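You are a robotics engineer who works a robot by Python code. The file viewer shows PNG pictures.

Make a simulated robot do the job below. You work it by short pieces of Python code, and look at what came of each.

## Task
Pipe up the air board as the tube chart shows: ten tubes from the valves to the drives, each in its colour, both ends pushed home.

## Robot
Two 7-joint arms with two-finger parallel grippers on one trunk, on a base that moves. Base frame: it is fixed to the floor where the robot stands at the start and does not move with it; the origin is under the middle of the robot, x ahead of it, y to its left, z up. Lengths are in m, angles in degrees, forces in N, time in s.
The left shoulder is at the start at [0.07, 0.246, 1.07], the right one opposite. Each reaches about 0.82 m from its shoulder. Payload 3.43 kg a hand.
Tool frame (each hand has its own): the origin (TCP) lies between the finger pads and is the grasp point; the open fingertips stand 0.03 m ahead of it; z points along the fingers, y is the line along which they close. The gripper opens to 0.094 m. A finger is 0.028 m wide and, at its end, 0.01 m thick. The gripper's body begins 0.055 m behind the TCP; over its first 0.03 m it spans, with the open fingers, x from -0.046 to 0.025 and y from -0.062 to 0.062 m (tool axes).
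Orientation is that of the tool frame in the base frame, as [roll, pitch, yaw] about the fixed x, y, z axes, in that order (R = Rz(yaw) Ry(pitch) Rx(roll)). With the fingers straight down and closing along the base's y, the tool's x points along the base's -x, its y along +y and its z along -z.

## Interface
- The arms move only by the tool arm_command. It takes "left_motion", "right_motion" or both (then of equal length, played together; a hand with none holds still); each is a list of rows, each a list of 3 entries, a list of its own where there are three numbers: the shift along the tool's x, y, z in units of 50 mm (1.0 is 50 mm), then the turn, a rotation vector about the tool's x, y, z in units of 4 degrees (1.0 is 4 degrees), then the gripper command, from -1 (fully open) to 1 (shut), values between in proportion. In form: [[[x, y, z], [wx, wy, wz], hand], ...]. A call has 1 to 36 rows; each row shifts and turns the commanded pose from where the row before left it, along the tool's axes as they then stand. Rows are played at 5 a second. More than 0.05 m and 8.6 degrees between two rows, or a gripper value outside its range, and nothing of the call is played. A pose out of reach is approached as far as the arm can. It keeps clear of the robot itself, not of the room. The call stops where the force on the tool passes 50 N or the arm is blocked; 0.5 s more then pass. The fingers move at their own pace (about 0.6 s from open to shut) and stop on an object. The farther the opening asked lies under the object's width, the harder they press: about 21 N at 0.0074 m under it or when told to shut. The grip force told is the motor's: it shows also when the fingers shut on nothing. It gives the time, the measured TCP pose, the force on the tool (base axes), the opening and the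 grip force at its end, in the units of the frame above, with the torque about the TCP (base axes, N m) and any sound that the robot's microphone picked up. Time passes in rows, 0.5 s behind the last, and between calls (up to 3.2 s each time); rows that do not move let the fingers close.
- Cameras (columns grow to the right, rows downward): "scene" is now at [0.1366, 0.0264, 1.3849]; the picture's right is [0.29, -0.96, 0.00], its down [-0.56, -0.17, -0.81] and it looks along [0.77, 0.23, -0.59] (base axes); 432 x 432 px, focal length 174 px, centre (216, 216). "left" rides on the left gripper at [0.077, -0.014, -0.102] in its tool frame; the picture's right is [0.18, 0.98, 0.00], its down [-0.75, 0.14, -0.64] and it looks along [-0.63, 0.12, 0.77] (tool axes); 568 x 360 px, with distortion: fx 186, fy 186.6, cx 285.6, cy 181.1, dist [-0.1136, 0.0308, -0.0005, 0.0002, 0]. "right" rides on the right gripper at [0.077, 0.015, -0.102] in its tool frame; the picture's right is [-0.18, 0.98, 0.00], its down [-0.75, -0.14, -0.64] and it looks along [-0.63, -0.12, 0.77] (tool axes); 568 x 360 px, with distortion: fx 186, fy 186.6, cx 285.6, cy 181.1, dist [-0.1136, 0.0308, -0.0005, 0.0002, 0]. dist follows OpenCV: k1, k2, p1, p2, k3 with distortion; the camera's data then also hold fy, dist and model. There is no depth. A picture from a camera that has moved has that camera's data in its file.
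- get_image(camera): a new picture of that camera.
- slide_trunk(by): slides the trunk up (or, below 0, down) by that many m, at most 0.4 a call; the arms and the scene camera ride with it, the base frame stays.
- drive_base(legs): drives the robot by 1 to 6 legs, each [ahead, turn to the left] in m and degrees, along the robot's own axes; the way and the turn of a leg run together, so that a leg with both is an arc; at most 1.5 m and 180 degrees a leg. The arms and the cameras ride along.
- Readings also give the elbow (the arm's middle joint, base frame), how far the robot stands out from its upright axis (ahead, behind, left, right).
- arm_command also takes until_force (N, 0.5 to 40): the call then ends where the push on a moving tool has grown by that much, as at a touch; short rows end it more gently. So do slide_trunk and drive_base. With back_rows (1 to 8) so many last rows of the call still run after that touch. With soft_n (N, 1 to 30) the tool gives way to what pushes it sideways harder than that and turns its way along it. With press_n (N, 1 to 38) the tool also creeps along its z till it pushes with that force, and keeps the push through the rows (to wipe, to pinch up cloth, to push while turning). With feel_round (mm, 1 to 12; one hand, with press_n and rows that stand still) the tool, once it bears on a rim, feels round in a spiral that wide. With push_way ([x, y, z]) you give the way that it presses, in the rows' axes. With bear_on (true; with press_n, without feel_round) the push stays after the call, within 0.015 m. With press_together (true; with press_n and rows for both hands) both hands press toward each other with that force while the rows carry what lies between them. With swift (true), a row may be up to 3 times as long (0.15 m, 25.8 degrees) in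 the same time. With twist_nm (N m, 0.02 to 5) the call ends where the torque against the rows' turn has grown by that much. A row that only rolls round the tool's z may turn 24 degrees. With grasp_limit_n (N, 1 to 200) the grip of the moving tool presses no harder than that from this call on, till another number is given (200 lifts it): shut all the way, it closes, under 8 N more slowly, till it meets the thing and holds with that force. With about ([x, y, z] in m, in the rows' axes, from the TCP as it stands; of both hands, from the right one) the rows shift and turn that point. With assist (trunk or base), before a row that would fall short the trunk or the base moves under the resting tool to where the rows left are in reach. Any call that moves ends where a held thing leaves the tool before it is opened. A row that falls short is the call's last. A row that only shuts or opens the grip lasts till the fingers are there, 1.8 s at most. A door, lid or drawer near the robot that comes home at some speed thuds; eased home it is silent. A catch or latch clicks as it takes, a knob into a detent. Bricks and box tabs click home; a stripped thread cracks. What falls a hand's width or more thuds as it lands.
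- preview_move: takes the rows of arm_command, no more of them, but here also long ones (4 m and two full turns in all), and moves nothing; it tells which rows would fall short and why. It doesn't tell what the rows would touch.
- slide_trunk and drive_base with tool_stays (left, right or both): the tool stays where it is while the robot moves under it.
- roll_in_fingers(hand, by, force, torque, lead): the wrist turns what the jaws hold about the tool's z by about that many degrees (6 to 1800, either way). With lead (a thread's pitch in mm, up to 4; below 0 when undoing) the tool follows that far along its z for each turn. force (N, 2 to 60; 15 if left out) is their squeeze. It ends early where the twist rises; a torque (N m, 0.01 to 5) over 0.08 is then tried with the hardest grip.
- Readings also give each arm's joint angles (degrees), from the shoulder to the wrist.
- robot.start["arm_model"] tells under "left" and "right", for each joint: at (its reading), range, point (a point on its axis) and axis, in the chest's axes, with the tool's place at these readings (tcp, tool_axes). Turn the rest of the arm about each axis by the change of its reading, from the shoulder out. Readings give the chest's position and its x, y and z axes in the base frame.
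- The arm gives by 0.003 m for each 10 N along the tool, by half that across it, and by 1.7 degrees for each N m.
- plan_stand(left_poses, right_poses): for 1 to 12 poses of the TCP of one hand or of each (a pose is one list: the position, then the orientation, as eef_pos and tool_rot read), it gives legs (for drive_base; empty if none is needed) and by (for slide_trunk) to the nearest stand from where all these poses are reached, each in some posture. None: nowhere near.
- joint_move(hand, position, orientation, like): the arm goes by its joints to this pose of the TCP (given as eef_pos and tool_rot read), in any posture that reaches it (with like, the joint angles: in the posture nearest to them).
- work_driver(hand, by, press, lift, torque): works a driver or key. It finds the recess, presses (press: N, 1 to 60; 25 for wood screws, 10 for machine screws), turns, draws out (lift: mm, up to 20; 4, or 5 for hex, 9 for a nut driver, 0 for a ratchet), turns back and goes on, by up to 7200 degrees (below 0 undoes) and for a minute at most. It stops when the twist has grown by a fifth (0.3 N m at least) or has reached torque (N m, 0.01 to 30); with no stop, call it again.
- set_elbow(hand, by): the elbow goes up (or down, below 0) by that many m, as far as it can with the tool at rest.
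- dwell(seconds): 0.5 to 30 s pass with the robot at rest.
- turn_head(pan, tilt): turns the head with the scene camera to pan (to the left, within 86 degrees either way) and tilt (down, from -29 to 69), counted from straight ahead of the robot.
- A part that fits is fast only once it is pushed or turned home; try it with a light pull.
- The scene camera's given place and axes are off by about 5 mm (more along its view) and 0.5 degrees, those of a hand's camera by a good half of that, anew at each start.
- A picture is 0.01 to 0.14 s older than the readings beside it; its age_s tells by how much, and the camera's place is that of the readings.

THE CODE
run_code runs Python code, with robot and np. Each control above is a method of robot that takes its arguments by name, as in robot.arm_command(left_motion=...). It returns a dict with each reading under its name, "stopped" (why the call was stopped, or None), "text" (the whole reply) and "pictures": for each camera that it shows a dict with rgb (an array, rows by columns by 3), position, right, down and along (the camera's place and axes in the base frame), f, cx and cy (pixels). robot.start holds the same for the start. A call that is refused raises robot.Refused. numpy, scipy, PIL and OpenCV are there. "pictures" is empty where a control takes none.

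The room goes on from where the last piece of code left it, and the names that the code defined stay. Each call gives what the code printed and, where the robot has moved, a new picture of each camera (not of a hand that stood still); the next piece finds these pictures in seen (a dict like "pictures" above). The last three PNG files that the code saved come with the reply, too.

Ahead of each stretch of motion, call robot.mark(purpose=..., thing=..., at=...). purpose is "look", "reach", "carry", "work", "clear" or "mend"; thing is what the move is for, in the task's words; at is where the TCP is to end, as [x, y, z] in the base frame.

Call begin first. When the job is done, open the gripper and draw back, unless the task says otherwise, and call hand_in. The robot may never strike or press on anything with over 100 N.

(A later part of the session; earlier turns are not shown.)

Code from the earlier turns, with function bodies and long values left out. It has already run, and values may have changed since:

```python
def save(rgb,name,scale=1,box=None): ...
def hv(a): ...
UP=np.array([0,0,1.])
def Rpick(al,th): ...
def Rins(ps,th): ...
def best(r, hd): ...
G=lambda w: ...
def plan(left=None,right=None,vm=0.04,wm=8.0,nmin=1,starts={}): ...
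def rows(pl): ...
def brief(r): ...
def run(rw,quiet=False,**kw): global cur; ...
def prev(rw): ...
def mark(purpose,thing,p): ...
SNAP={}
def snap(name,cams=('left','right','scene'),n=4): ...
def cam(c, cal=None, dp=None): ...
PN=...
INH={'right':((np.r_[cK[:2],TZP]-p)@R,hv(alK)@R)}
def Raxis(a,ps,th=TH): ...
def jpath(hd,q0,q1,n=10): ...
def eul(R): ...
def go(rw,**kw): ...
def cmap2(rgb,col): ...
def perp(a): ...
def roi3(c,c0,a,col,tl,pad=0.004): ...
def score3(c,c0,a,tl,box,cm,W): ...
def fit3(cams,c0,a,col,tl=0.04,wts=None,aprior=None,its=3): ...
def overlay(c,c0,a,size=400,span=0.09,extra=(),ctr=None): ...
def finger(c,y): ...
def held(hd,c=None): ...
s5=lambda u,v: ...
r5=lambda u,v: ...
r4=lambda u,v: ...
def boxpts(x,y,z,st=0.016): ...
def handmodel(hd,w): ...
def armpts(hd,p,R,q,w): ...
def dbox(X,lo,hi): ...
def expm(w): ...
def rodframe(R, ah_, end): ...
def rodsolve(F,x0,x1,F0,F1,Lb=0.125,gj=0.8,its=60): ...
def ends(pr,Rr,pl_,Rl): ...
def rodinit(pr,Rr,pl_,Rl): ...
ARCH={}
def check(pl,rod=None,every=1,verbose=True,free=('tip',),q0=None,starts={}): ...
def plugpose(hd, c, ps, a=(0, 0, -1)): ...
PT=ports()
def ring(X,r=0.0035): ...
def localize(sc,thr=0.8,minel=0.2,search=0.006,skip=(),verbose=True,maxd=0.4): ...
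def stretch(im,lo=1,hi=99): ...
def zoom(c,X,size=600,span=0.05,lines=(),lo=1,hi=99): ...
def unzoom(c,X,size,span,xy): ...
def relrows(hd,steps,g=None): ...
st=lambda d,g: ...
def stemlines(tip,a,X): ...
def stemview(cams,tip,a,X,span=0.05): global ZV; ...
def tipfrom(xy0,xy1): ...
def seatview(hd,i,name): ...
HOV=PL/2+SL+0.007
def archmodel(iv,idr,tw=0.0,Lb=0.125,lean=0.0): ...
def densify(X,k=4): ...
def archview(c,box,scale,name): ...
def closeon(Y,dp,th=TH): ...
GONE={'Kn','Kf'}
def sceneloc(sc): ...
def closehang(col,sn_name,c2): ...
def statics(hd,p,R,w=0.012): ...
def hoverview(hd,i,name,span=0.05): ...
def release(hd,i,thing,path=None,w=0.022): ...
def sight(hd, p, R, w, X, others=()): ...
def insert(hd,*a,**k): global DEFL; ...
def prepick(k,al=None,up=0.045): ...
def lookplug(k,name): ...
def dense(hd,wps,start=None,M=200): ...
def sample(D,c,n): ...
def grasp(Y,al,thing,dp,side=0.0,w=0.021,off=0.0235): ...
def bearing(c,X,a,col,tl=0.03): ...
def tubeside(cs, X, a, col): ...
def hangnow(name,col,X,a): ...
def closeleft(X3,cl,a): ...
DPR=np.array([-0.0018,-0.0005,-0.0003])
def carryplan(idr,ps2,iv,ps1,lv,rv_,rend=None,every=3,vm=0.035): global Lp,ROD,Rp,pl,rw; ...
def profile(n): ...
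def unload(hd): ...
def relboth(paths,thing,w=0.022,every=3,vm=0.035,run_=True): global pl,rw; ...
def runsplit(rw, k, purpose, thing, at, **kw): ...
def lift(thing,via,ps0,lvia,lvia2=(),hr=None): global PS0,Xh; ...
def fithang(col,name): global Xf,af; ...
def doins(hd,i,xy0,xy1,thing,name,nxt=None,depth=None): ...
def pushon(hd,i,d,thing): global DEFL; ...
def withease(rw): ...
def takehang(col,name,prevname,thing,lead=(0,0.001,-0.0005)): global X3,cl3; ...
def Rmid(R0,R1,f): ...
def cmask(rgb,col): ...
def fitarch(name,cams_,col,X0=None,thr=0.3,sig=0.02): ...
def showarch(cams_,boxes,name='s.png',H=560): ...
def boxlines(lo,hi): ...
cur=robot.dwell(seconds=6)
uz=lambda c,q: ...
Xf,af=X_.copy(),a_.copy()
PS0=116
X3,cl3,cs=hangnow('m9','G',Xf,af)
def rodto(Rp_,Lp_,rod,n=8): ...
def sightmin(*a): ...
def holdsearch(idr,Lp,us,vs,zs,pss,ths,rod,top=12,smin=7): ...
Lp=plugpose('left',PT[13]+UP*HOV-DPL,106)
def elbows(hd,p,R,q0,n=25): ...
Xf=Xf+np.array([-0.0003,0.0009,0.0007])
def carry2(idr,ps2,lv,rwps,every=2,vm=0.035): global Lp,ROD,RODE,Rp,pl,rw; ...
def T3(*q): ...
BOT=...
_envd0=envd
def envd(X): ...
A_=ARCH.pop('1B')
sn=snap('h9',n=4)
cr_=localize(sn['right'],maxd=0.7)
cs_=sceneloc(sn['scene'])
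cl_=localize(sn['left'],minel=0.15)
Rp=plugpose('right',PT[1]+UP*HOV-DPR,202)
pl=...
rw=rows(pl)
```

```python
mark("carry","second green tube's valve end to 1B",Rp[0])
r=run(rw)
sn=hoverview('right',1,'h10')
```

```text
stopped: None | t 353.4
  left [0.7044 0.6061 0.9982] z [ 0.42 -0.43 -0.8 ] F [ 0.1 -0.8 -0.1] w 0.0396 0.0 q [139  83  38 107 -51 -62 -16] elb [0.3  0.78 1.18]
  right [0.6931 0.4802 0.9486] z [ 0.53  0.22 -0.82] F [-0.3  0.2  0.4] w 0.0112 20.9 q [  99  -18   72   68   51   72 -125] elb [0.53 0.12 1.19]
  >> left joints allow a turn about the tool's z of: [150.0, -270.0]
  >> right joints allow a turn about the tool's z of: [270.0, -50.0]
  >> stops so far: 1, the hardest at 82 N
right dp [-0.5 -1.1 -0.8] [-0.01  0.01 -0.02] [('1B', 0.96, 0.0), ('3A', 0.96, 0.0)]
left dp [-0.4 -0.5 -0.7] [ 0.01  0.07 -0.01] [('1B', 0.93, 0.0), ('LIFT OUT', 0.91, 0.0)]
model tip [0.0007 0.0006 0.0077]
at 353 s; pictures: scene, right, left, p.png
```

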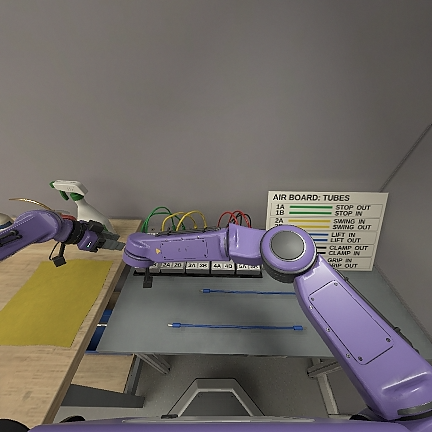

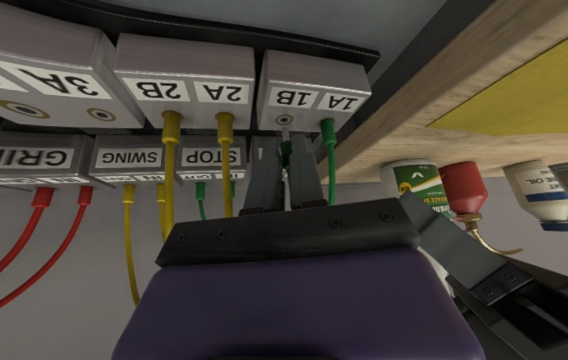

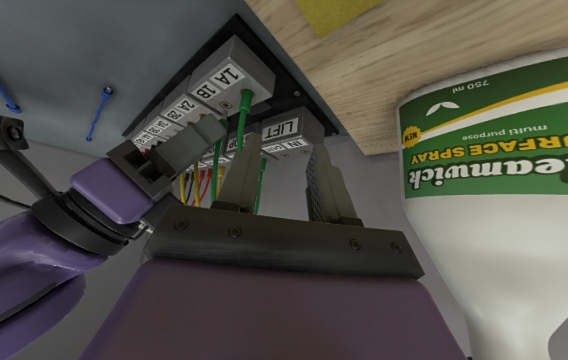

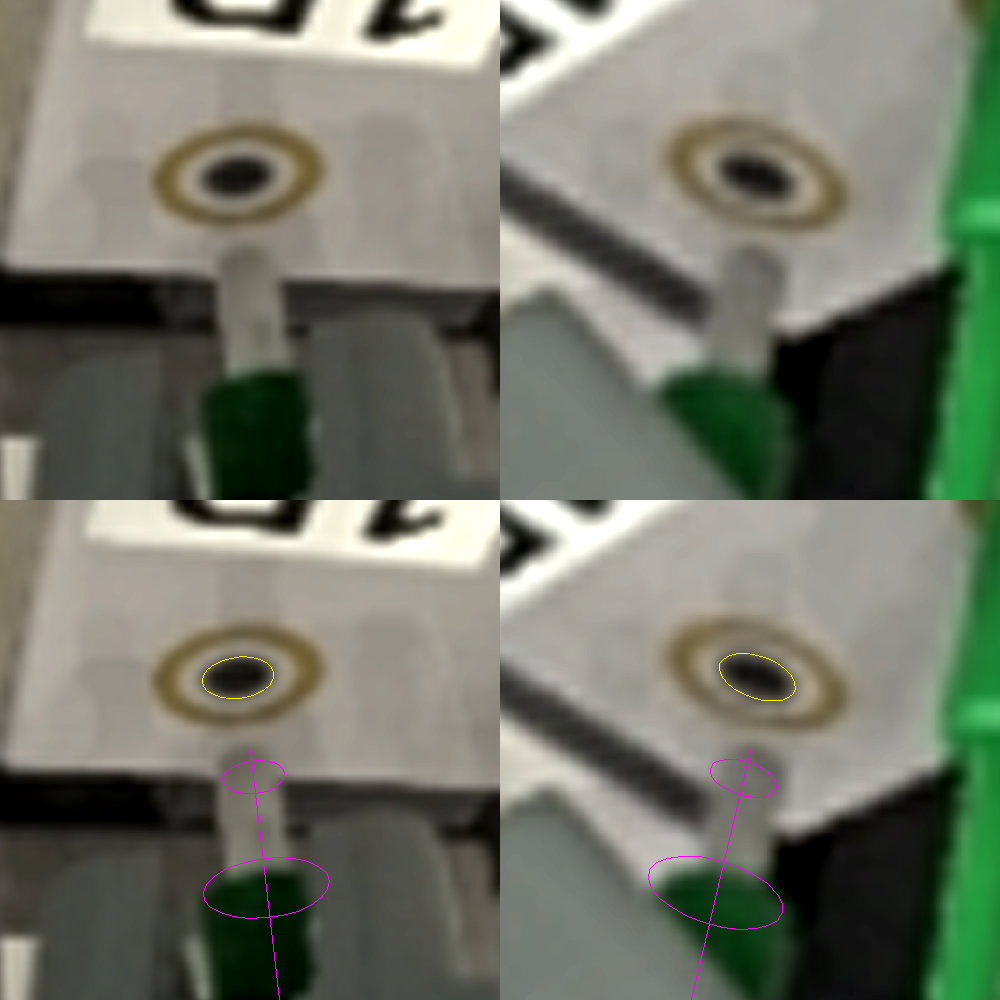

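```python
ok=doins('right',1,(246,252),(755,253),"green plug into 1B",'h11',depth=0.024)
print(ok)
```

```text
tip [0.0014 0.0004 0.0075] [array([-0.,  0.]), array([-0., -0.])]
tip in tool [ 0.0101 -0.0005  0.0542] model [0.0104 0.     0.0537]
moved [-0.002  -0.0005 -0.0237] depth 0.0162 defl 0.0078 F [ 1.1  0.  12.1] ['heard: snap'] None z 0.03473144758049307
unloaded to 2.3 None [0.0003 0.0002 0.0005]
True
at 356 s; pictures: scene, right, s.png
```

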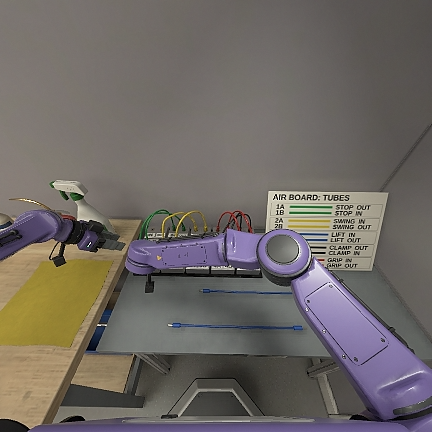

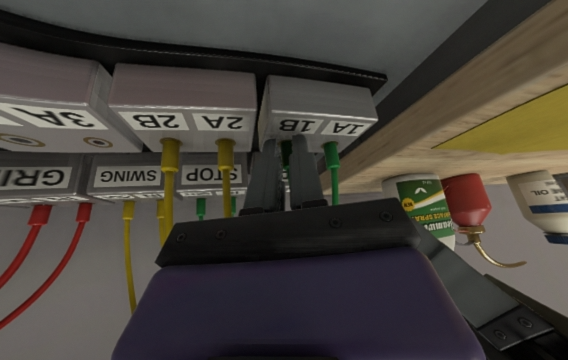

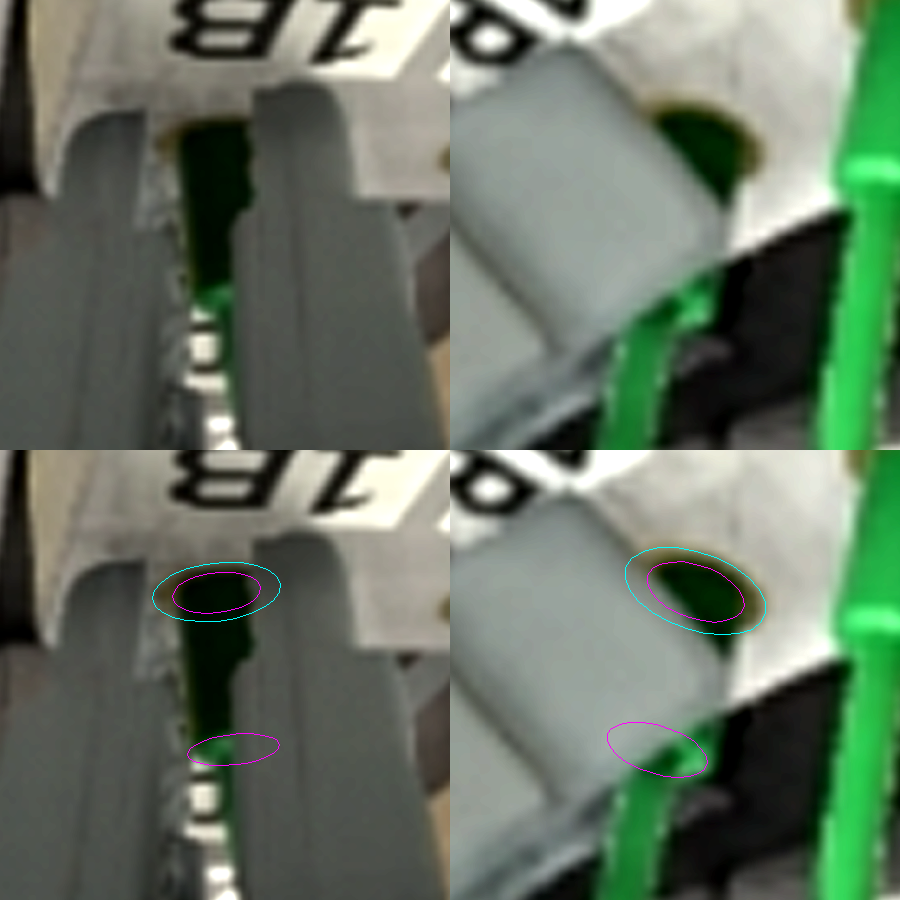

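```python
for al_ in (89.5,85,80):
    pp,Rg=prepick('BfL',al_);print(al_,statics('right',pp-UP*0.045,Rg,0.022),statics('right',pp,Rg,0.032)[0])
pp,Rg=prepick('BfL',87)
R0=best(cur,'right')[1]
relboth({'right':[((0.625,0.44,0.97),Rmid(R0,Rg,0.15),G(0.028)),((0.59,0.35,0.965),Rmid(R0,Rg,0.6),G(0.032)),((0.592,0.28,0.95),Rmid(R0,Rg,0.93),G(0.032)),(pp,Rg,G(0.032))]},"green plug at 1B",every=2,vm=0.04)
```

```text
89.5 (['body/table 23', 'body/valves 7'], np.float64(0.0), [63.0, 48.0, 91.0, 115.0, 89.0, 37.0, -50.0]) ['body/valves 32']
85 (['body/table 23', 'body/valves 14'], np.float64(0.0), [63.0, 49.0, 91.0, 117.0, 81.0, 33.0, -38.0]) ['body/valves 35']
80 (['body/table 23', 'body/valves 22'], np.float64(0.0001), [61.0, 50.0, 91.0, 120.0, 68.0, 31.0, -24.0]) []
 0 L-R  45 finger/body | r  29 finger/valves ;   7 tip/1B
 2 L-R  76 body/body | r  55 finger/valves ;  32 tip/2A
 4 L-R 101 body/body | r  79 finger/valves ;  63 tip/2A
 6 L-R 134 body/body | r  83 finger/valves ;  78 tip/2A
 8 L-R 166 body/body | r  90 finger/valves ;  81 body/2B
10 L-R 191 body/body | r  95 finger/valves ;  79 body/2B
12 L-R 213 tip/tip | r  90 finger/valves ;  92 wrist/4B
14 L-R 233 tip/tip | r  82 finger/valves ;  67 body/4A
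16 L-R 257 tip/tip | r  72 finger/valves ;  54 body/4B
18 L-R 284 tip/tip | r  53 finger/valves ;  55 wrist/5B
20 L-R 296 tip/tip | r  34 body/valves ;  51 wrist/5B
22 rows; every row is in reach
at 356 s; pictures: scene
```

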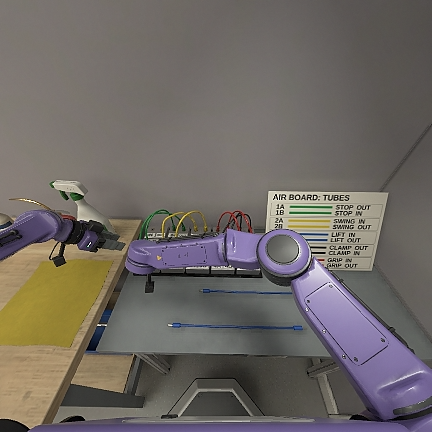

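```python
mark("clear","green plug at 1B, then on to the first blue tube",pp)
r=run(withease(rw))
Y,al,dp=lookplug('BfL','i1')
```

```text
stopped: None | t 361.9
  left [0.7046 0.6059 0.9975] z [ 0.42 -0.43 -0.8 ] F [ 0.7 -0.6  1.3] w 0.0396 0.1 q [139  83  38 107 -51 -61 -16] elb [0.3  0.78 1.18]
  right [0.6019 0.2579 0.9236] z [ 0.04  0.82 -0.57] F [ 0.   0.  -0.6] w 0.0322 0.1 q [ 51  48 110 120  75  50 -43] elb [ 0.44 -0.2   1.03]
  >> right joints allow a turn about the tool's z of: [230.0, -130.0]
  >> stops so far: 1, the hardest at 82 N
right dp [ 0.  -0.7 -0.1] [-0.    0.   -0.01] [('3A', 0.97, 0.0), ('3B', 0.97, 0.0)]
BfL [0.6026 0.2842 0.8585] 89.8 0.98 was [0.602  0.2822 0.8585]
at 362 s; pictures: scene, right, p.png, s.png
```

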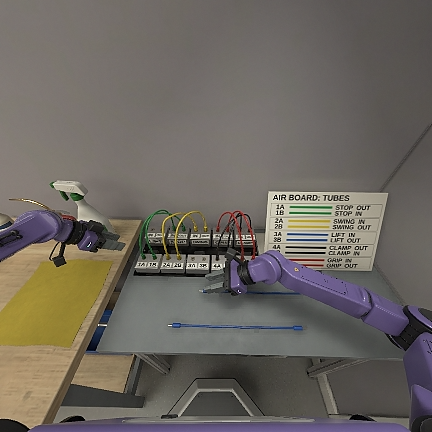

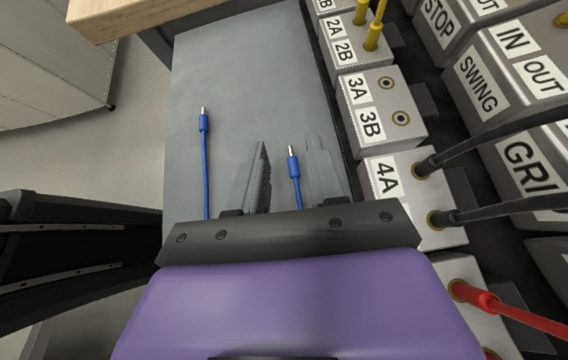

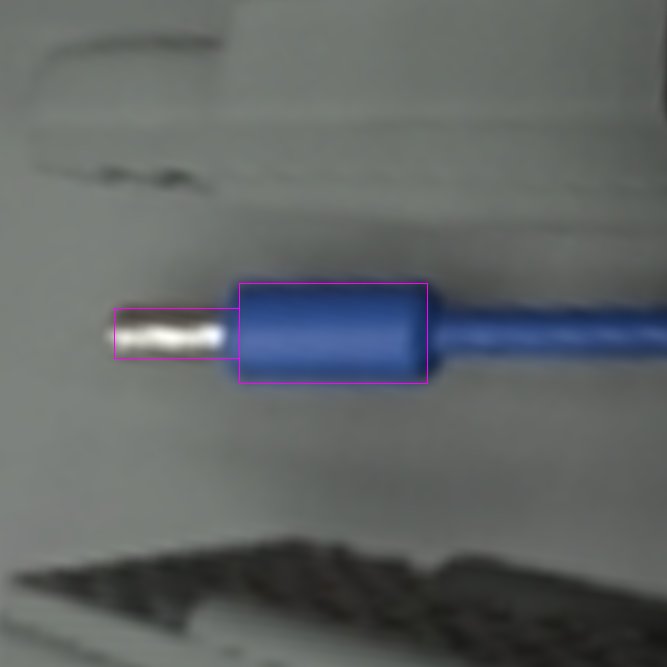

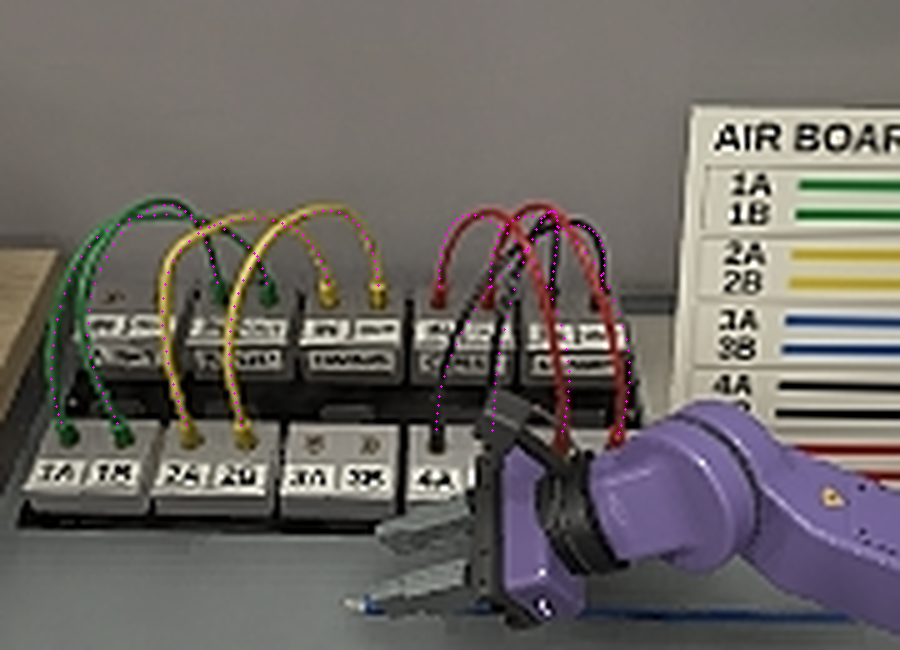

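```python
grasp(Y,86.5,"first blue tube's plug",dp,side=0,w=0.022,off=0.0228)
GONE.add('Bf');INH['right']=(INH['right'][0]+[-0.001,0,0.0014],INH['right'][1])
act=lift("first blue tube",[((0.592,0.20,1.03),Rpick(88,37),None),((0.585,0.16,1.19),Rpick(90,38),None),((0.585,0.21,1.265),Rpick(90,38),None)],110,[((0.64,0.57,1.0),Rins(128,42),None),((0.59,0.45,0.995),Rins(115,43),None)],[])
```

```text
at [-0.0017  0.0002  0.0006] None [ 0.0756 -4.9643  4.2   ]
stopped: None | t 364.9
  left [0.7041 0.6059 0.9977] z [ 0.42 -0.43 -0.8 ] F [ 0.4 -1.  -0.6] w 0.0396 0.1 q [139  83  38 107 -51 -62 -16] elb [0.3  0.78 1.17]
  right [0.5986 0.2618 0.879 ] z [ 0.05  0.82 -0.57] F [-1.5 -0.6  3.5] w 0.0113 21.3 q [ 47  47 108 117  73  46 -45] elb [ 0.43 -0.19  1.01]
  >> right joints allow a turn about the tool's z of: [230.0, -130.0]
  >> stops so far: 1, the hardest at 82 N
(array([-0.0034,  0.    ,  0.0307]), array([0.5736, 0.    , 0.8192]))
 0 L-R 308 tip/tip | l  44 finger/bottle ;  46 tip/1A | r  14 body/valves ;  46 wrist/5B
 3 L-R 288 tip/tip | l  69 tip/bench ;  56 tip/1A | r  69 body/valves ;  59 body/4B
 6 L-R 313 tip/tip | l  73 tip/bench ;  58 tip/1A | r  70 elbow/rwall ;  82 body/5B
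 9 L-R 325 body/tip | l  88 tip/bench ;  61 tip/1A | r  64 elbow/rwall ; 145 body/5B
12 L-R 319 body/tip | l  93 camera/bench ;  68 tip/1B | r  93 elbow/rwall ; 212 tip/4B
15 L-R 244 body/tip | l  92 camera/bench ;  80 finger/1B | r 161 elbow/rwall ; 242 body/4B
18 L-R 197 wrist/tip | l  94 camera/bench ;  84 tip/2A | r 162 upper/head ; 247 body/4B
 0 L-R 197 wrist/tip | l  94 camera/bench ;  84 tip/2A
 3 L-R 136 wrist/tip | l 106 finger/valves ;  96 finger/2B
 6 L-R  74 wrist/tip | l  95 wrist/chest ; 106 tip/4A
 8 L-R  66 wrist/tip | l  95 wrist/chest ; 106 tip/4B
at 365 s; pictures: scene, right, p.png
```

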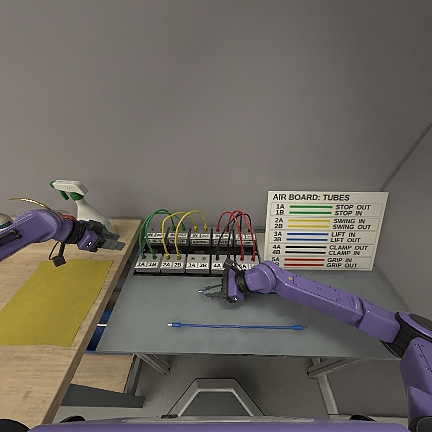

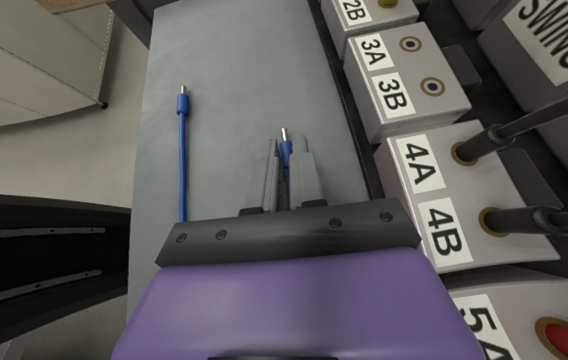

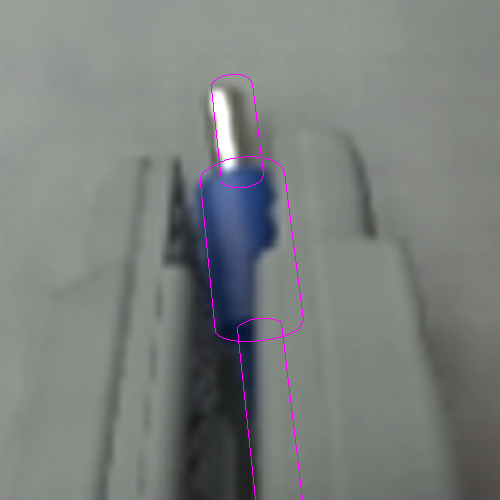

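```python
act()
```

```text
stopped: None | t 371.5
  left [0.566  0.2468 0.9889] z [ 0.2  -0.63 -0.75] F [0.2 0.1 0.3] w 0.0396 0.0 q [136  33  45 134 -82 -17  28] elb [0.44 0.64 1.31]
  right [0.5871 0.3113 1.2702] z [-0.    0.78 -0.62] F [-0.   0.5 -0.4] w 0.0113 21.0 q [101  29 119 103  92  82 -30] elb [ 0.52 -0.12  1.21]
  >> left joints allow a turn about the tool's z of: [200.0, -300.0]
  >> stops so far: 1, the hardest at 82 N
at 372 s; pictures: scene, right, left
```

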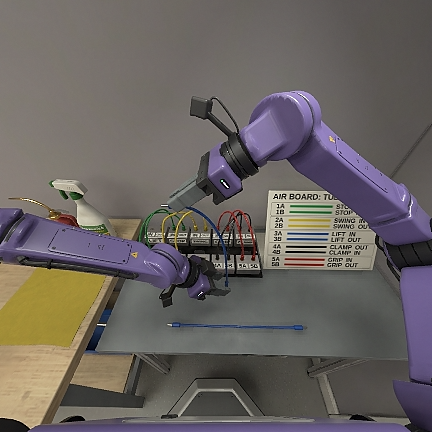

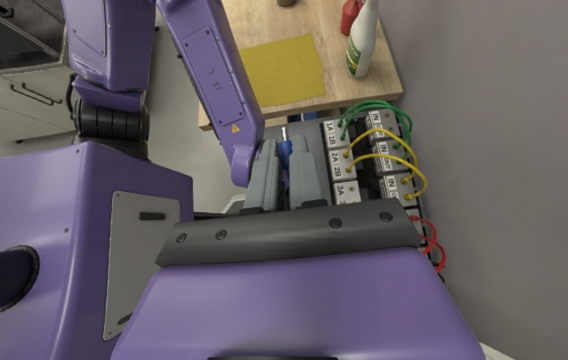

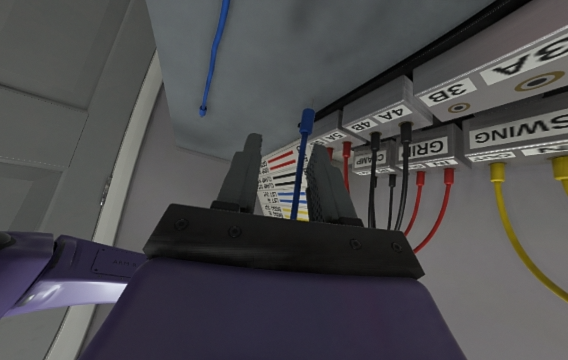

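```python
fithang('B','i2')
snA=snap('iA',n=4);cr=localize(snA['right'],maxd=0.7);cs0=sceneloc(SNAP['i1']['scene'])
ARCH['1B']=fitarch('1B',[cr,cs0],'G',X0=densify(archmodel(1,12,0)),thr=0.2,sig=0.012)
showarch([cr,cs0],[(320,80,460,270),(125,190,265,290)])
print(ARCH['1B'][::6].round(3))
```

```text
left dp [-0.5 -0.4 -0.7] [-0.02  0.04 -0.01] [('3B', 0.94, 0.0)]
plug [0.5919 0.2056 0.9235] score 0.87 side sd 0.0003 in tool [0.0069 0.0135 0.0795]
full fit [-0.0007  0.0029  0.0017] [ 0.0179 -0.0857 -0.9962] [0.86, 0.87] vs expected [ 0.0089  0.01   -0.0083]
right dp [ 0.7 -1.4  0.1] [-0.14 -0.08 -0.06] [('3A', 0.97, 0.0), ('LIFT IN', 0.97, 0.1), ('LIFT OUT', 0.93, 0.1)]
-0.02 17.8 [-0.  1.  2.]
-0.01 17.7 [-0.  0.  0.]
0 15.2 [2. 3. 0.]
0.01 15.7 [4. 6. 1.]
0.02 19.6 [1. 3. 0.]
[[0.712 0.487 0.913]
 [0.712 0.488 0.941]
 [0.712 0.488 0.97 ]
 [0.715 0.489 0.998]
 [0.726 0.487 1.025]
 [0.745 0.482 1.046]
 [0.77  0.471 1.057]
 [0.796 0.459 1.055]
 [0.818 0.447 1.041]
 [0.833 0.439 1.017]
 [0.84  0.435 0.99 ]
 [0.842 0.434 0.961]
 [0.842 0.434 0.932]]
at 373 s; pictures: p.png, s.png
```

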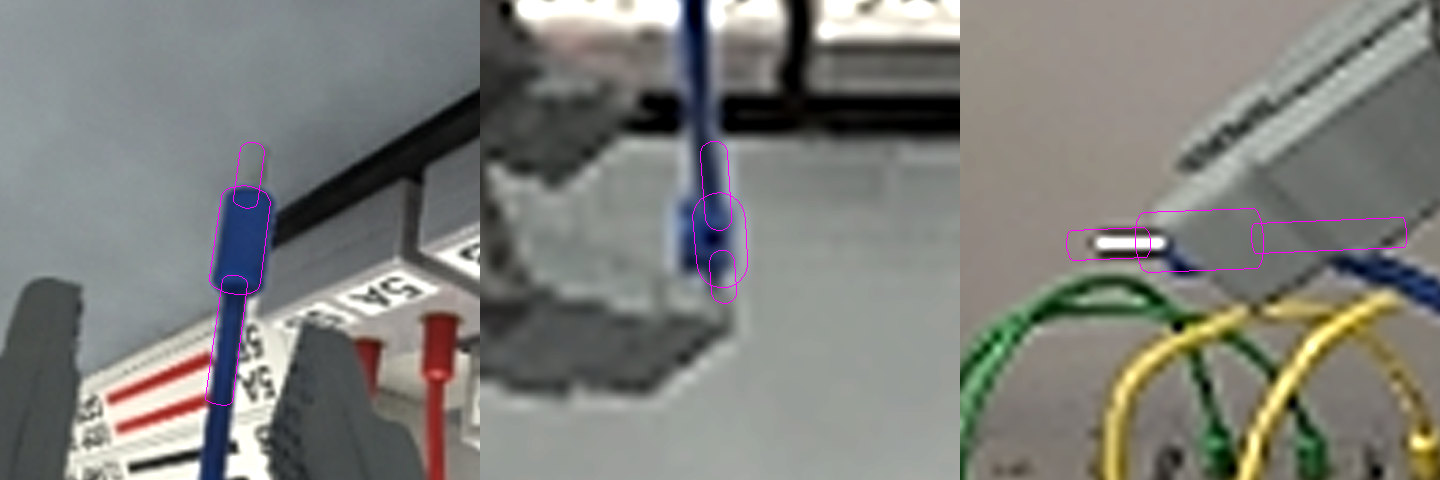

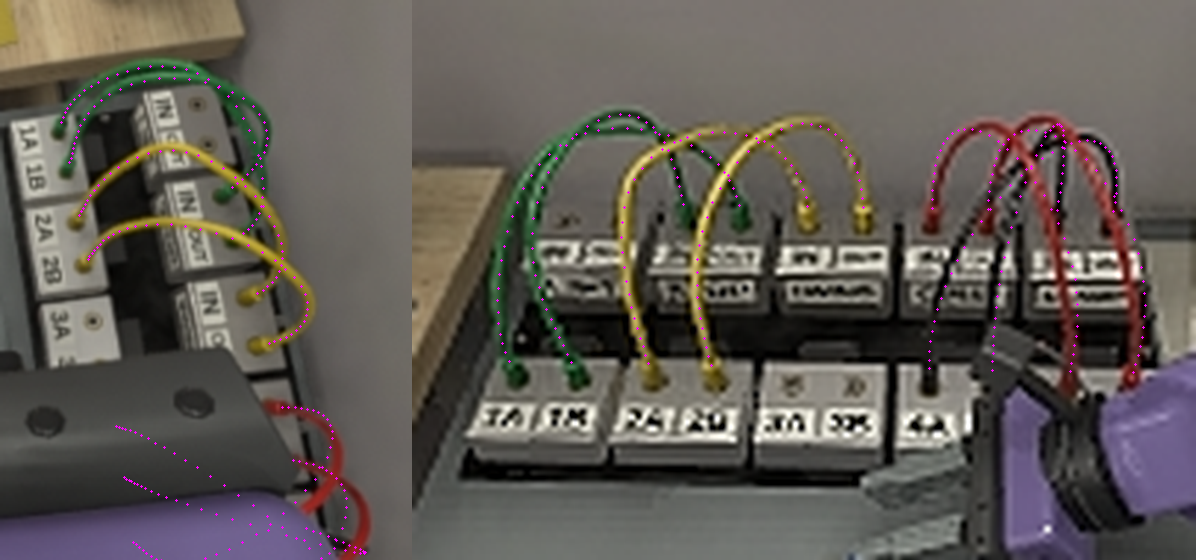

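```python
mark("reach","free end of the first blue tube (elbow lower)",best(cur,'left')[0])
cur=robot.set_elbow(hand='left',by=-0.10);brief(cur)
fithang('B','i2')
```

```text
stopped: None | t 374.3
  left [0.5666 0.2483 0.9889] z [ 0.2  -0.63 -0.75] F [-0.3 -0.4 -0.1] w 0.0396 0.0 q [108  47  70 134 -88 -42  33] elb [0.46 0.69 1.21]
  right [0.5882 0.312  1.2698] z [-0.    0.78 -0.62] F [ 0.6  1.2 -0.6] w 0.0113 21.1 q [100  30 119 104  92  81 -30] elb [ 0.53 -0.12  1.21]
  >> stops so far: 1, the hardest at 82 N
left dp [-0.7 -1.4 -0.5] [-0.04  0.04 -0.04] [('3B', 0.94, 0.0)]
plug [0.5904 0.2028 0.9249] score 0.9 side sd 0.0003 in tool [0.0044 0.0105 0.0803]
full fit [-0.0002  0.0017  0.0008] [ 0.0131 -0.0995 -0.9949] [0.87, 0.95] vs expected [ 0.0074  0.0072 -0.0069]
at 374 s; pictures: scene, p.png
```

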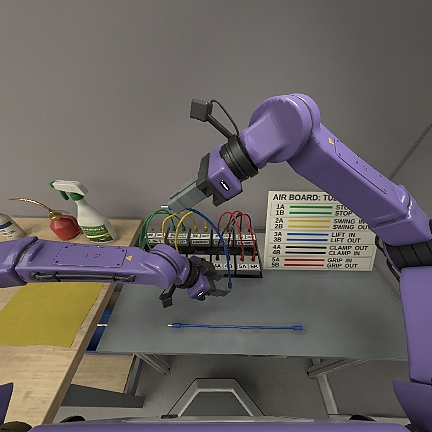

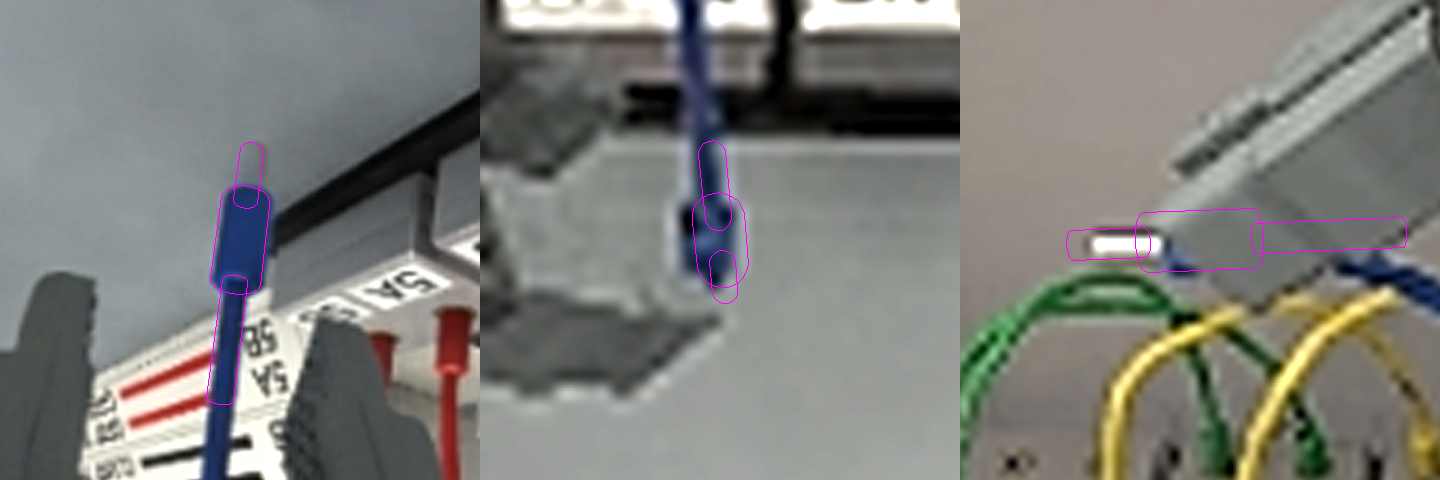

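```python
Xf=Xf+np.array([-0.0008,0.0012,0.0008])
takehang('B','i3','i2',"first blue tube",lead=-0.0015*Raxis(af,PS0)[:,2])
```

```text
left dp [-0.9 -2.7 -1.1] [-0.05  0.05 -0.04] [('3B', 0.93, 0.0)]
plug [0.59   0.2037 0.9259] score 0.87 side sd 0.0001 in tool [-0.0024 -0.0006  0.0302]
at 376 s; pictures: scene, left, p.png
```

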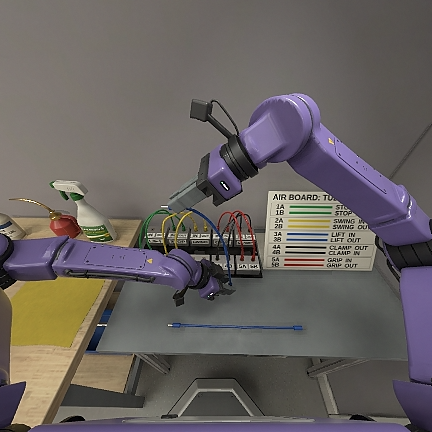

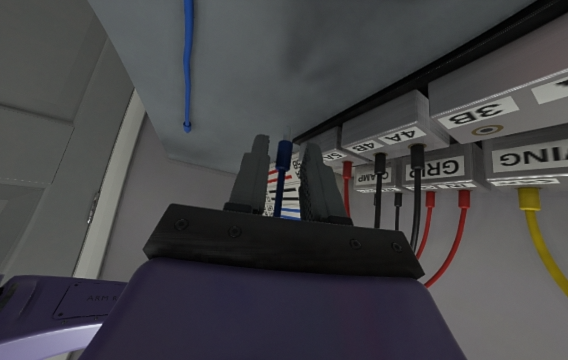

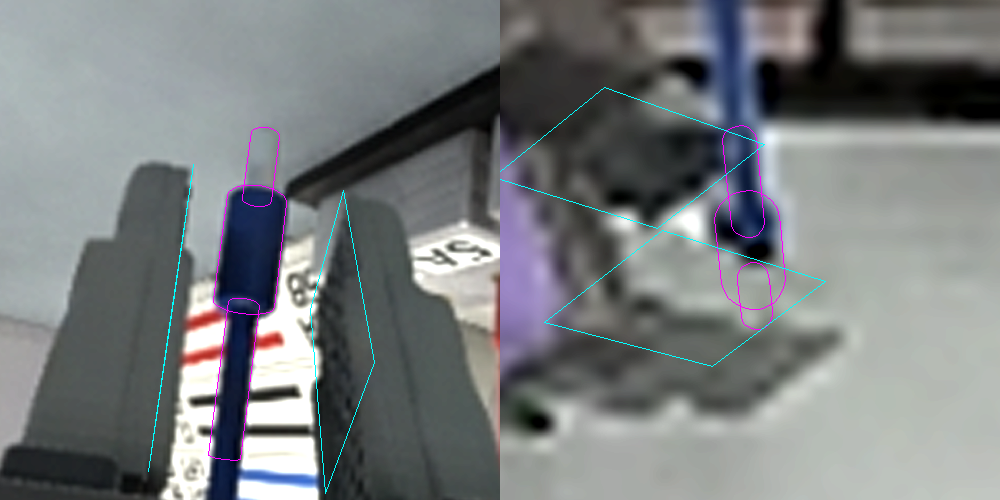

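```python
closeleft(X3+hv(110)*0.0008,cl3,af)
sn=snap('i5',('left',));c=cam(sn['left']);save(overlay(c,*held('left'),500,0.07),'p.png')
Ls=plugpose('left',PT[11]+UP*0.011,121)
res=holdsearch(11,Ls,(0.67,0.70),(0.34,0.37,0.40,0.43),(1.08,1.11),(195,210,225),(15,28),None,smin=7)
for m,p,ps,th,s in res: print(p,ps,th,statics('right',np.array(p),Rins(ps,th))[:2],s)
```

```text
nudge 0 (array([-0.0018, -0.    ,  0.0297]), array([0.5733, 0.    , 0.8193])) 0.0111
17
(0.67, 0.34, 1.08) 195 15 ([], np.float64(0.0001)) ('own:11 2A:10 left:8', [346.0, 164.0], np.float64(0.4), 'az', 30)
(0.67, 0.34, 1.08) 195 28 ([], np.float64(0.0)) ('2A:11 left:10', [343.0, 136.0], np.float64(0.4), 'az', 29)
(0.67, 0.34, 1.11) 195 15 ([], np.float64(0.0)) ('own:12 2A:7 left:7', [343.0, 154.0], np.float64(0.42), 'az', 30)
(0.67, 0.34, 1.11) 195 28 ([], np.float64(0.0)) ('2A:9 left:8', [340.0, 124.0], np.float64(0.41), 'az', 29)
(0.67, 0.4, 1.11) 195 28 ([], np.float64(0.0)) ('own:10 2A:7 left:7', [312.0, 124.0], np.float64(0.39), 'az', 20)
(0.67, 0.4, 1.11) 225 28 ([], np.float64(0.0001)) ('own:7 2A:11 left:8', [263.0, 130.0], np.float64(0.4), 'az', 31)
(0.67, 0.43, 1.11) 195 28 ([], np.float64(0.0001)) ('own:7 left:6', [297.0, 124.0], np.float64(0.39), 'az', 14)
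(0.7, 0.34, 1.08) 195 15 ([], np.float64(0.0)) ('2A:13 left:8', [351.0, 154.0], np.float64(0.38), 'az', 33)
(0.7, 0.34, 1.08) 195 28 ([], np.float64(0.0)) ('left:9', [349.0, 126.0], np.float64(0.37), 'az', 32)
(0.7, 0.34, 1.08) 210 28 ([], np.float64(0.0)) ('own:8 2B:7 left:10', [322.0, 137.0], np.float64(0.38), 'az', 37)
(0.7, 0.34, 1.11) 195 15 ([], np.float64(0.0)) ('2A:9 left:6', [348.0, 143.0], np.float64(0.4), 'az', 33)
(0.7, 0.34, 1.11) 195 28 ([], np.float64(0.0)) ('2A:13 left:8', [345.0, 114.0], np.float64(0.39), 'az', 32)
(0.7, 0.34, 1.11) 210 28 ([], np.float64(0.0)) ('own:14 2B:13 left:9', [320.0, 125.0], np.float64(0.4), 'az', 37)
(0.7, 0.37, 1.11) 210 28 ([], np.float64(0.0)) ('own:9 2A:14 left:8', [307.0, 122.0], np.float64(0.39), 'az', 33)
(0.7, 0.37, 1.11) 225 28 ([], np.float64(0.0)) ('own:9 2B:13 left:9', [283.0, 127.0], np.float64(0.39), 'az', 39)
(0.7, 0.4, 1.11) 225 28 ([], np.float64(0.0)) ('own:12 2A:14 left:7', [271.0, 122.0], np.float64(0.38), 'az', 34)
(0.7, 0.43, 1.11) 195 28 ([], np.float64(0.0)) ('own:15 left:5', [300.0, 113.0], np.float64(0.36), 'az', 16)
at 376 s; pictures: scene, left, p.png
```

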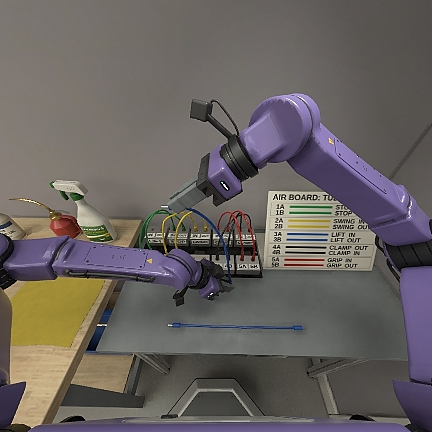

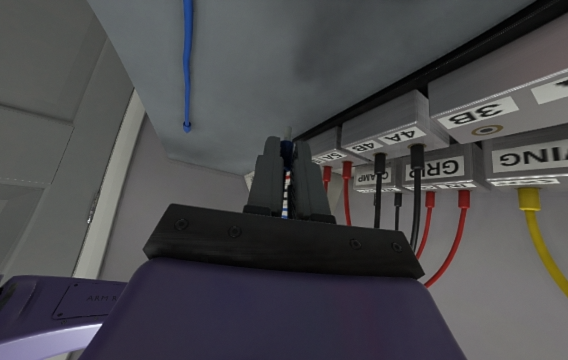

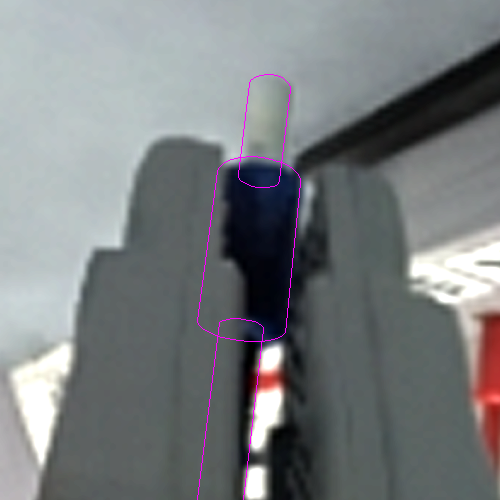

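```python
carry2(11,122,[((0.60,0.31,0.99),110),((0.655,0.42,1.085),115),((0.75,0.485,1.112),128),((0.828,0.497,1.08),130),((0.84,0.49,0.99),124)],[((0.578,0.285,1.27),115,-25),((0.595,0.295,1.24),160,5),((0.655,0.335,1.18),190,22),((0.698,0.34,1.075),195,28)])
```

```text
0 L-R  94 wrist/tip | l  77 finger/valves ;  87 body/4A | r 161 upper/head ; 246 body/4B | d 329 tw    0 rmin  47 l 10 body r 59 body | tube 112 4B top 1.247
 2 L-R  80 wrist/tip | l  93 finger/valves ; 100 tip/4A | r 161 upper/head ; 254 body/4B | d 291 tw    6 rmin  66 l 29 body r 51 body | tube 114 4A top 1.247
 4 L-R  83 wrist/tip | l 119 wrist/chest ;  98 body/2B | r 150 upper/head ; 262 tip/4B | d 251 tw   23 rmin  63 l 41 body r 51 body | tube 127 4A top 1.250
 6 L-R 102 wrist/tip | l 135 wrist/chest ; 100 tip/2B | r 135 upper/head ; 259 tip/4B | d 222 tw   55 rmin  55 l 47 body r 52 body | tube 115 2B top 1.254
 8 L-R 104 body/tip | l 164 wrist/chest ;  90 tip/2B | r 118 upper/head ; 254 tip/4B | d 203 tw  113 rmin  53 l 49 body r 49 body | tube 104 2B top 1.257
10 L-R 122 body/tip | l 169 upper/head ;  80 tip/2A | r 104 upper/head ; 246 tip/4B | d 209 tw  170 rmin  60 l 45 body r 43 body | tube  93 2A top 1.263
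12 L-R 146 body/body | l 128 body/bottle ;  57 tip/1B | r  92 upper/head ; 231 tip/4B | d 236 tw  183 rmin  70 l 38 body r 40 body | tube  72 1B top 1.267
14 L-R 157 body/body | l  89 body/bottle ;  46 tip/1B | r  90 upper/head ; 207 tip/2B | d 258 tw  165 rmin  66 l 30 body r 44 body | tube  59 1B top 1.257
16 L-R 147 wrist/body | l  52 body/wall ;  37 tip/1A | r  92 upper/head ; 165 tip/2B | d 260 tw  144 rmin  64 l 23 body r 48 body | tube  55 1B top 1.235
18 L-R 137 wrist/body | l  30 wrist/bottle ;  23 finger/1A | r 106 upper/head ; 108 tip/2B | d 239 tw  143 rmin  68 l 24 body r 48 body | tube  42 1B top 1.195
20 L-R 133 wrist/body | l  26 wrist/bottle ;  -2 body/1A | r 122 upper/head ;  50 tip/2B | d 221 tw  146 rmin  73 l 25 body r 46 body | tube  30 1B top 1.145
22 L-R 131 wrist/body | l  25 camera/bottle ;  -1 body/1A | r 127 upper/head ;  34 tip/2B | d 216 tw  148 rmin  73 l 25 body r 45 body | tube  26 1B top 1.128
{'left': array([ 99.,  50.,  72.,  75., -41., -62., -28.]), 'right': array([ 113.,    9.,   82.,   91.,   60.,   89., -135.])}
left stem to arches [119 120 118 119 126 129 114 102  94  90  77  67  48  35  32  36  46  53  57  56  54  53  54]
right sees drive: ('left:10', [349.0, 129.0], np.float64(0.37), 'az', 32)
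22 rows; every row is in reach
at 376 s; pictures: scene
```

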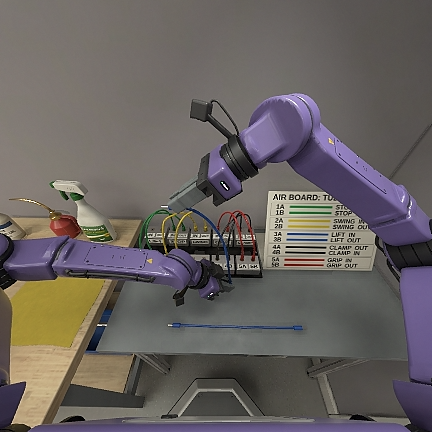

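```python
mark("carry","first blue tube to LIFT OUT",Lp[0])
r=run(rw)
sn=hoverview('left',11,'i6')
```

```text
stopped: None | t 381.0
  left [0.8316 0.4976 0.9687] z [ 0.3  -0.49 -0.82] F [-0.1 -0.6  0.4] w 0.0111 20.6 q [ 98  50  74  76 -42 -63 -26] elb [0.46 0.7  1.17]
  right [0.6989 0.3396 1.0748] z [ 0.45  0.12 -0.88] F [ 0.2  0.9 -0.7] w 0.0113 20.9 q [ 113    8   82   91   60   89 -135] elb [ 0.53 -0.01  1.26]
  >> left joints allow a turn about the tool's z of: [150.0, -250.0]
  >> right joints allow a turn about the tool's z of: [360.0, -40.0]
  >> stops so far: 1, the hardest at 82 N
left dp [-1.3 -1.  -0.3] [ 0.01 -0.02  0.09] [('3B', 0.93, 0.0), ('LIFT IN', 0.97, 0.1), ('LIFT OUT', 0.94, 0.1)]
right dp [-0.5  0.2 -0.2] [0.   0.04 0.  ] [('3A', 0.97, 0.0), ('3B', 0.98, 0.0), ('LIFT OUT', 0.89, 0.0)]
model tip [-0.0024 -0.0051  0.0088]
at 381 s; pictures: scene, right, left, p.png
```

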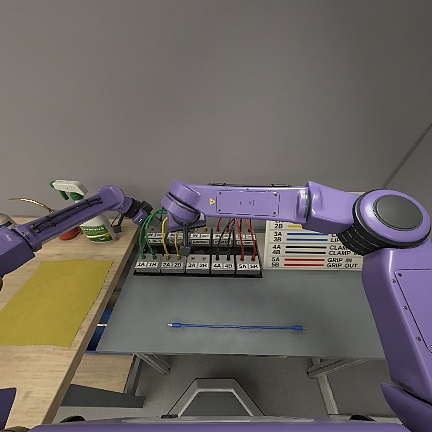

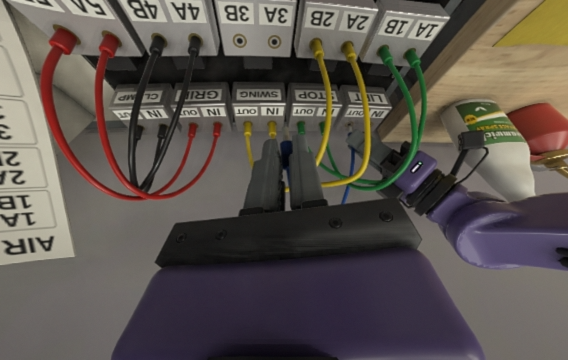

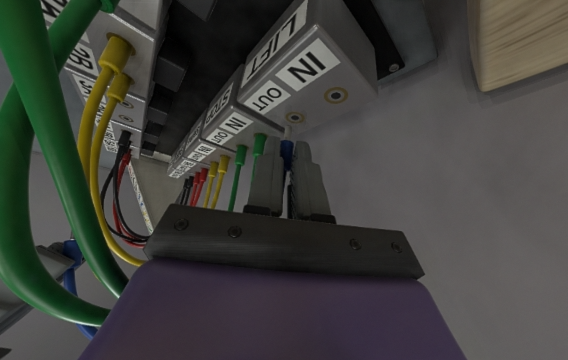

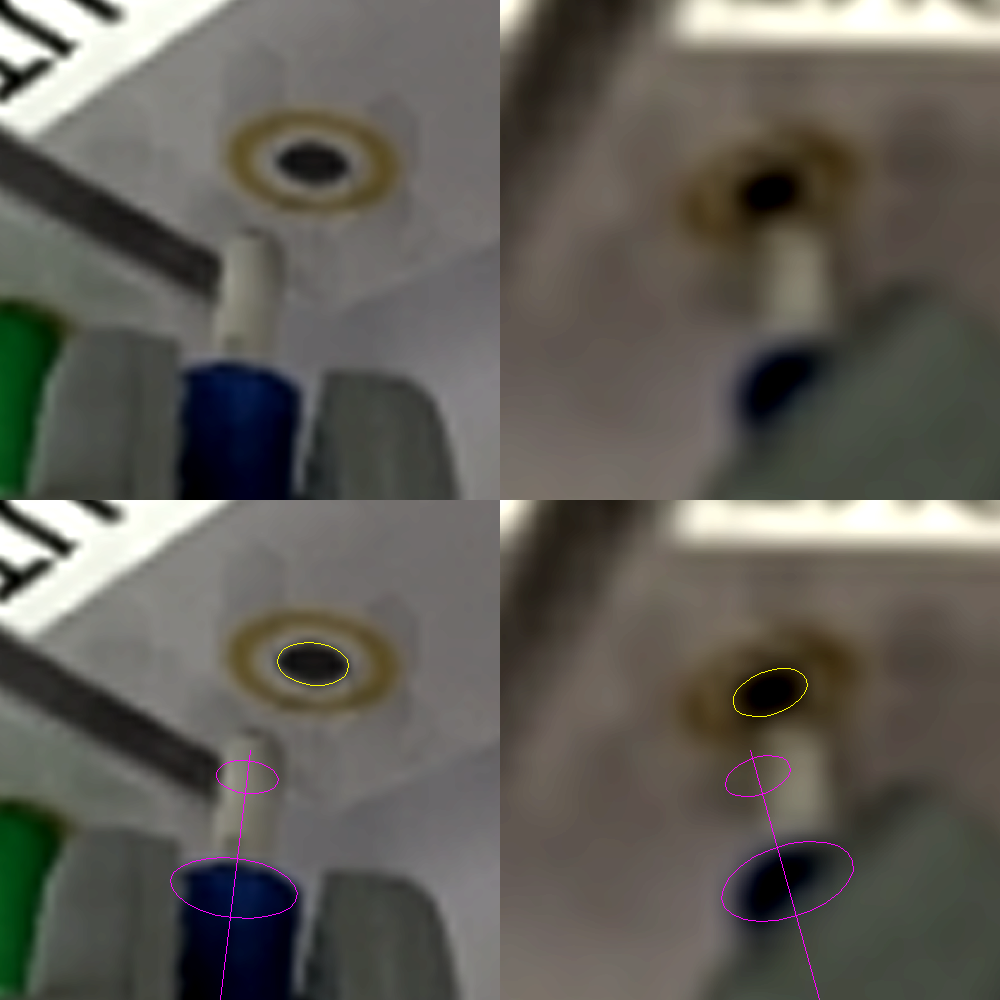

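```python
sn=hoverview('left',11,'i7',span=0.06)
```

```text
left dp [-1.3 -1.  -0.3] [ 0.01 -0.02  0.09] [('3B', 0.93, 0.0), ('LIFT IN', 0.97, 0.1), ('LIFT OUT', 0.94, 0.1)]
right dp [-0.5  0.2 -0.2] [0.   0.04 0.  ] [('3A', 0.97, 0.0), ('3B', 0.98, 0.0), ('LIFT OUT', 0.9, 0.0)]
model tip [-0.0024 -0.0051  0.0088]
at 381 s; pictures: p.png
```

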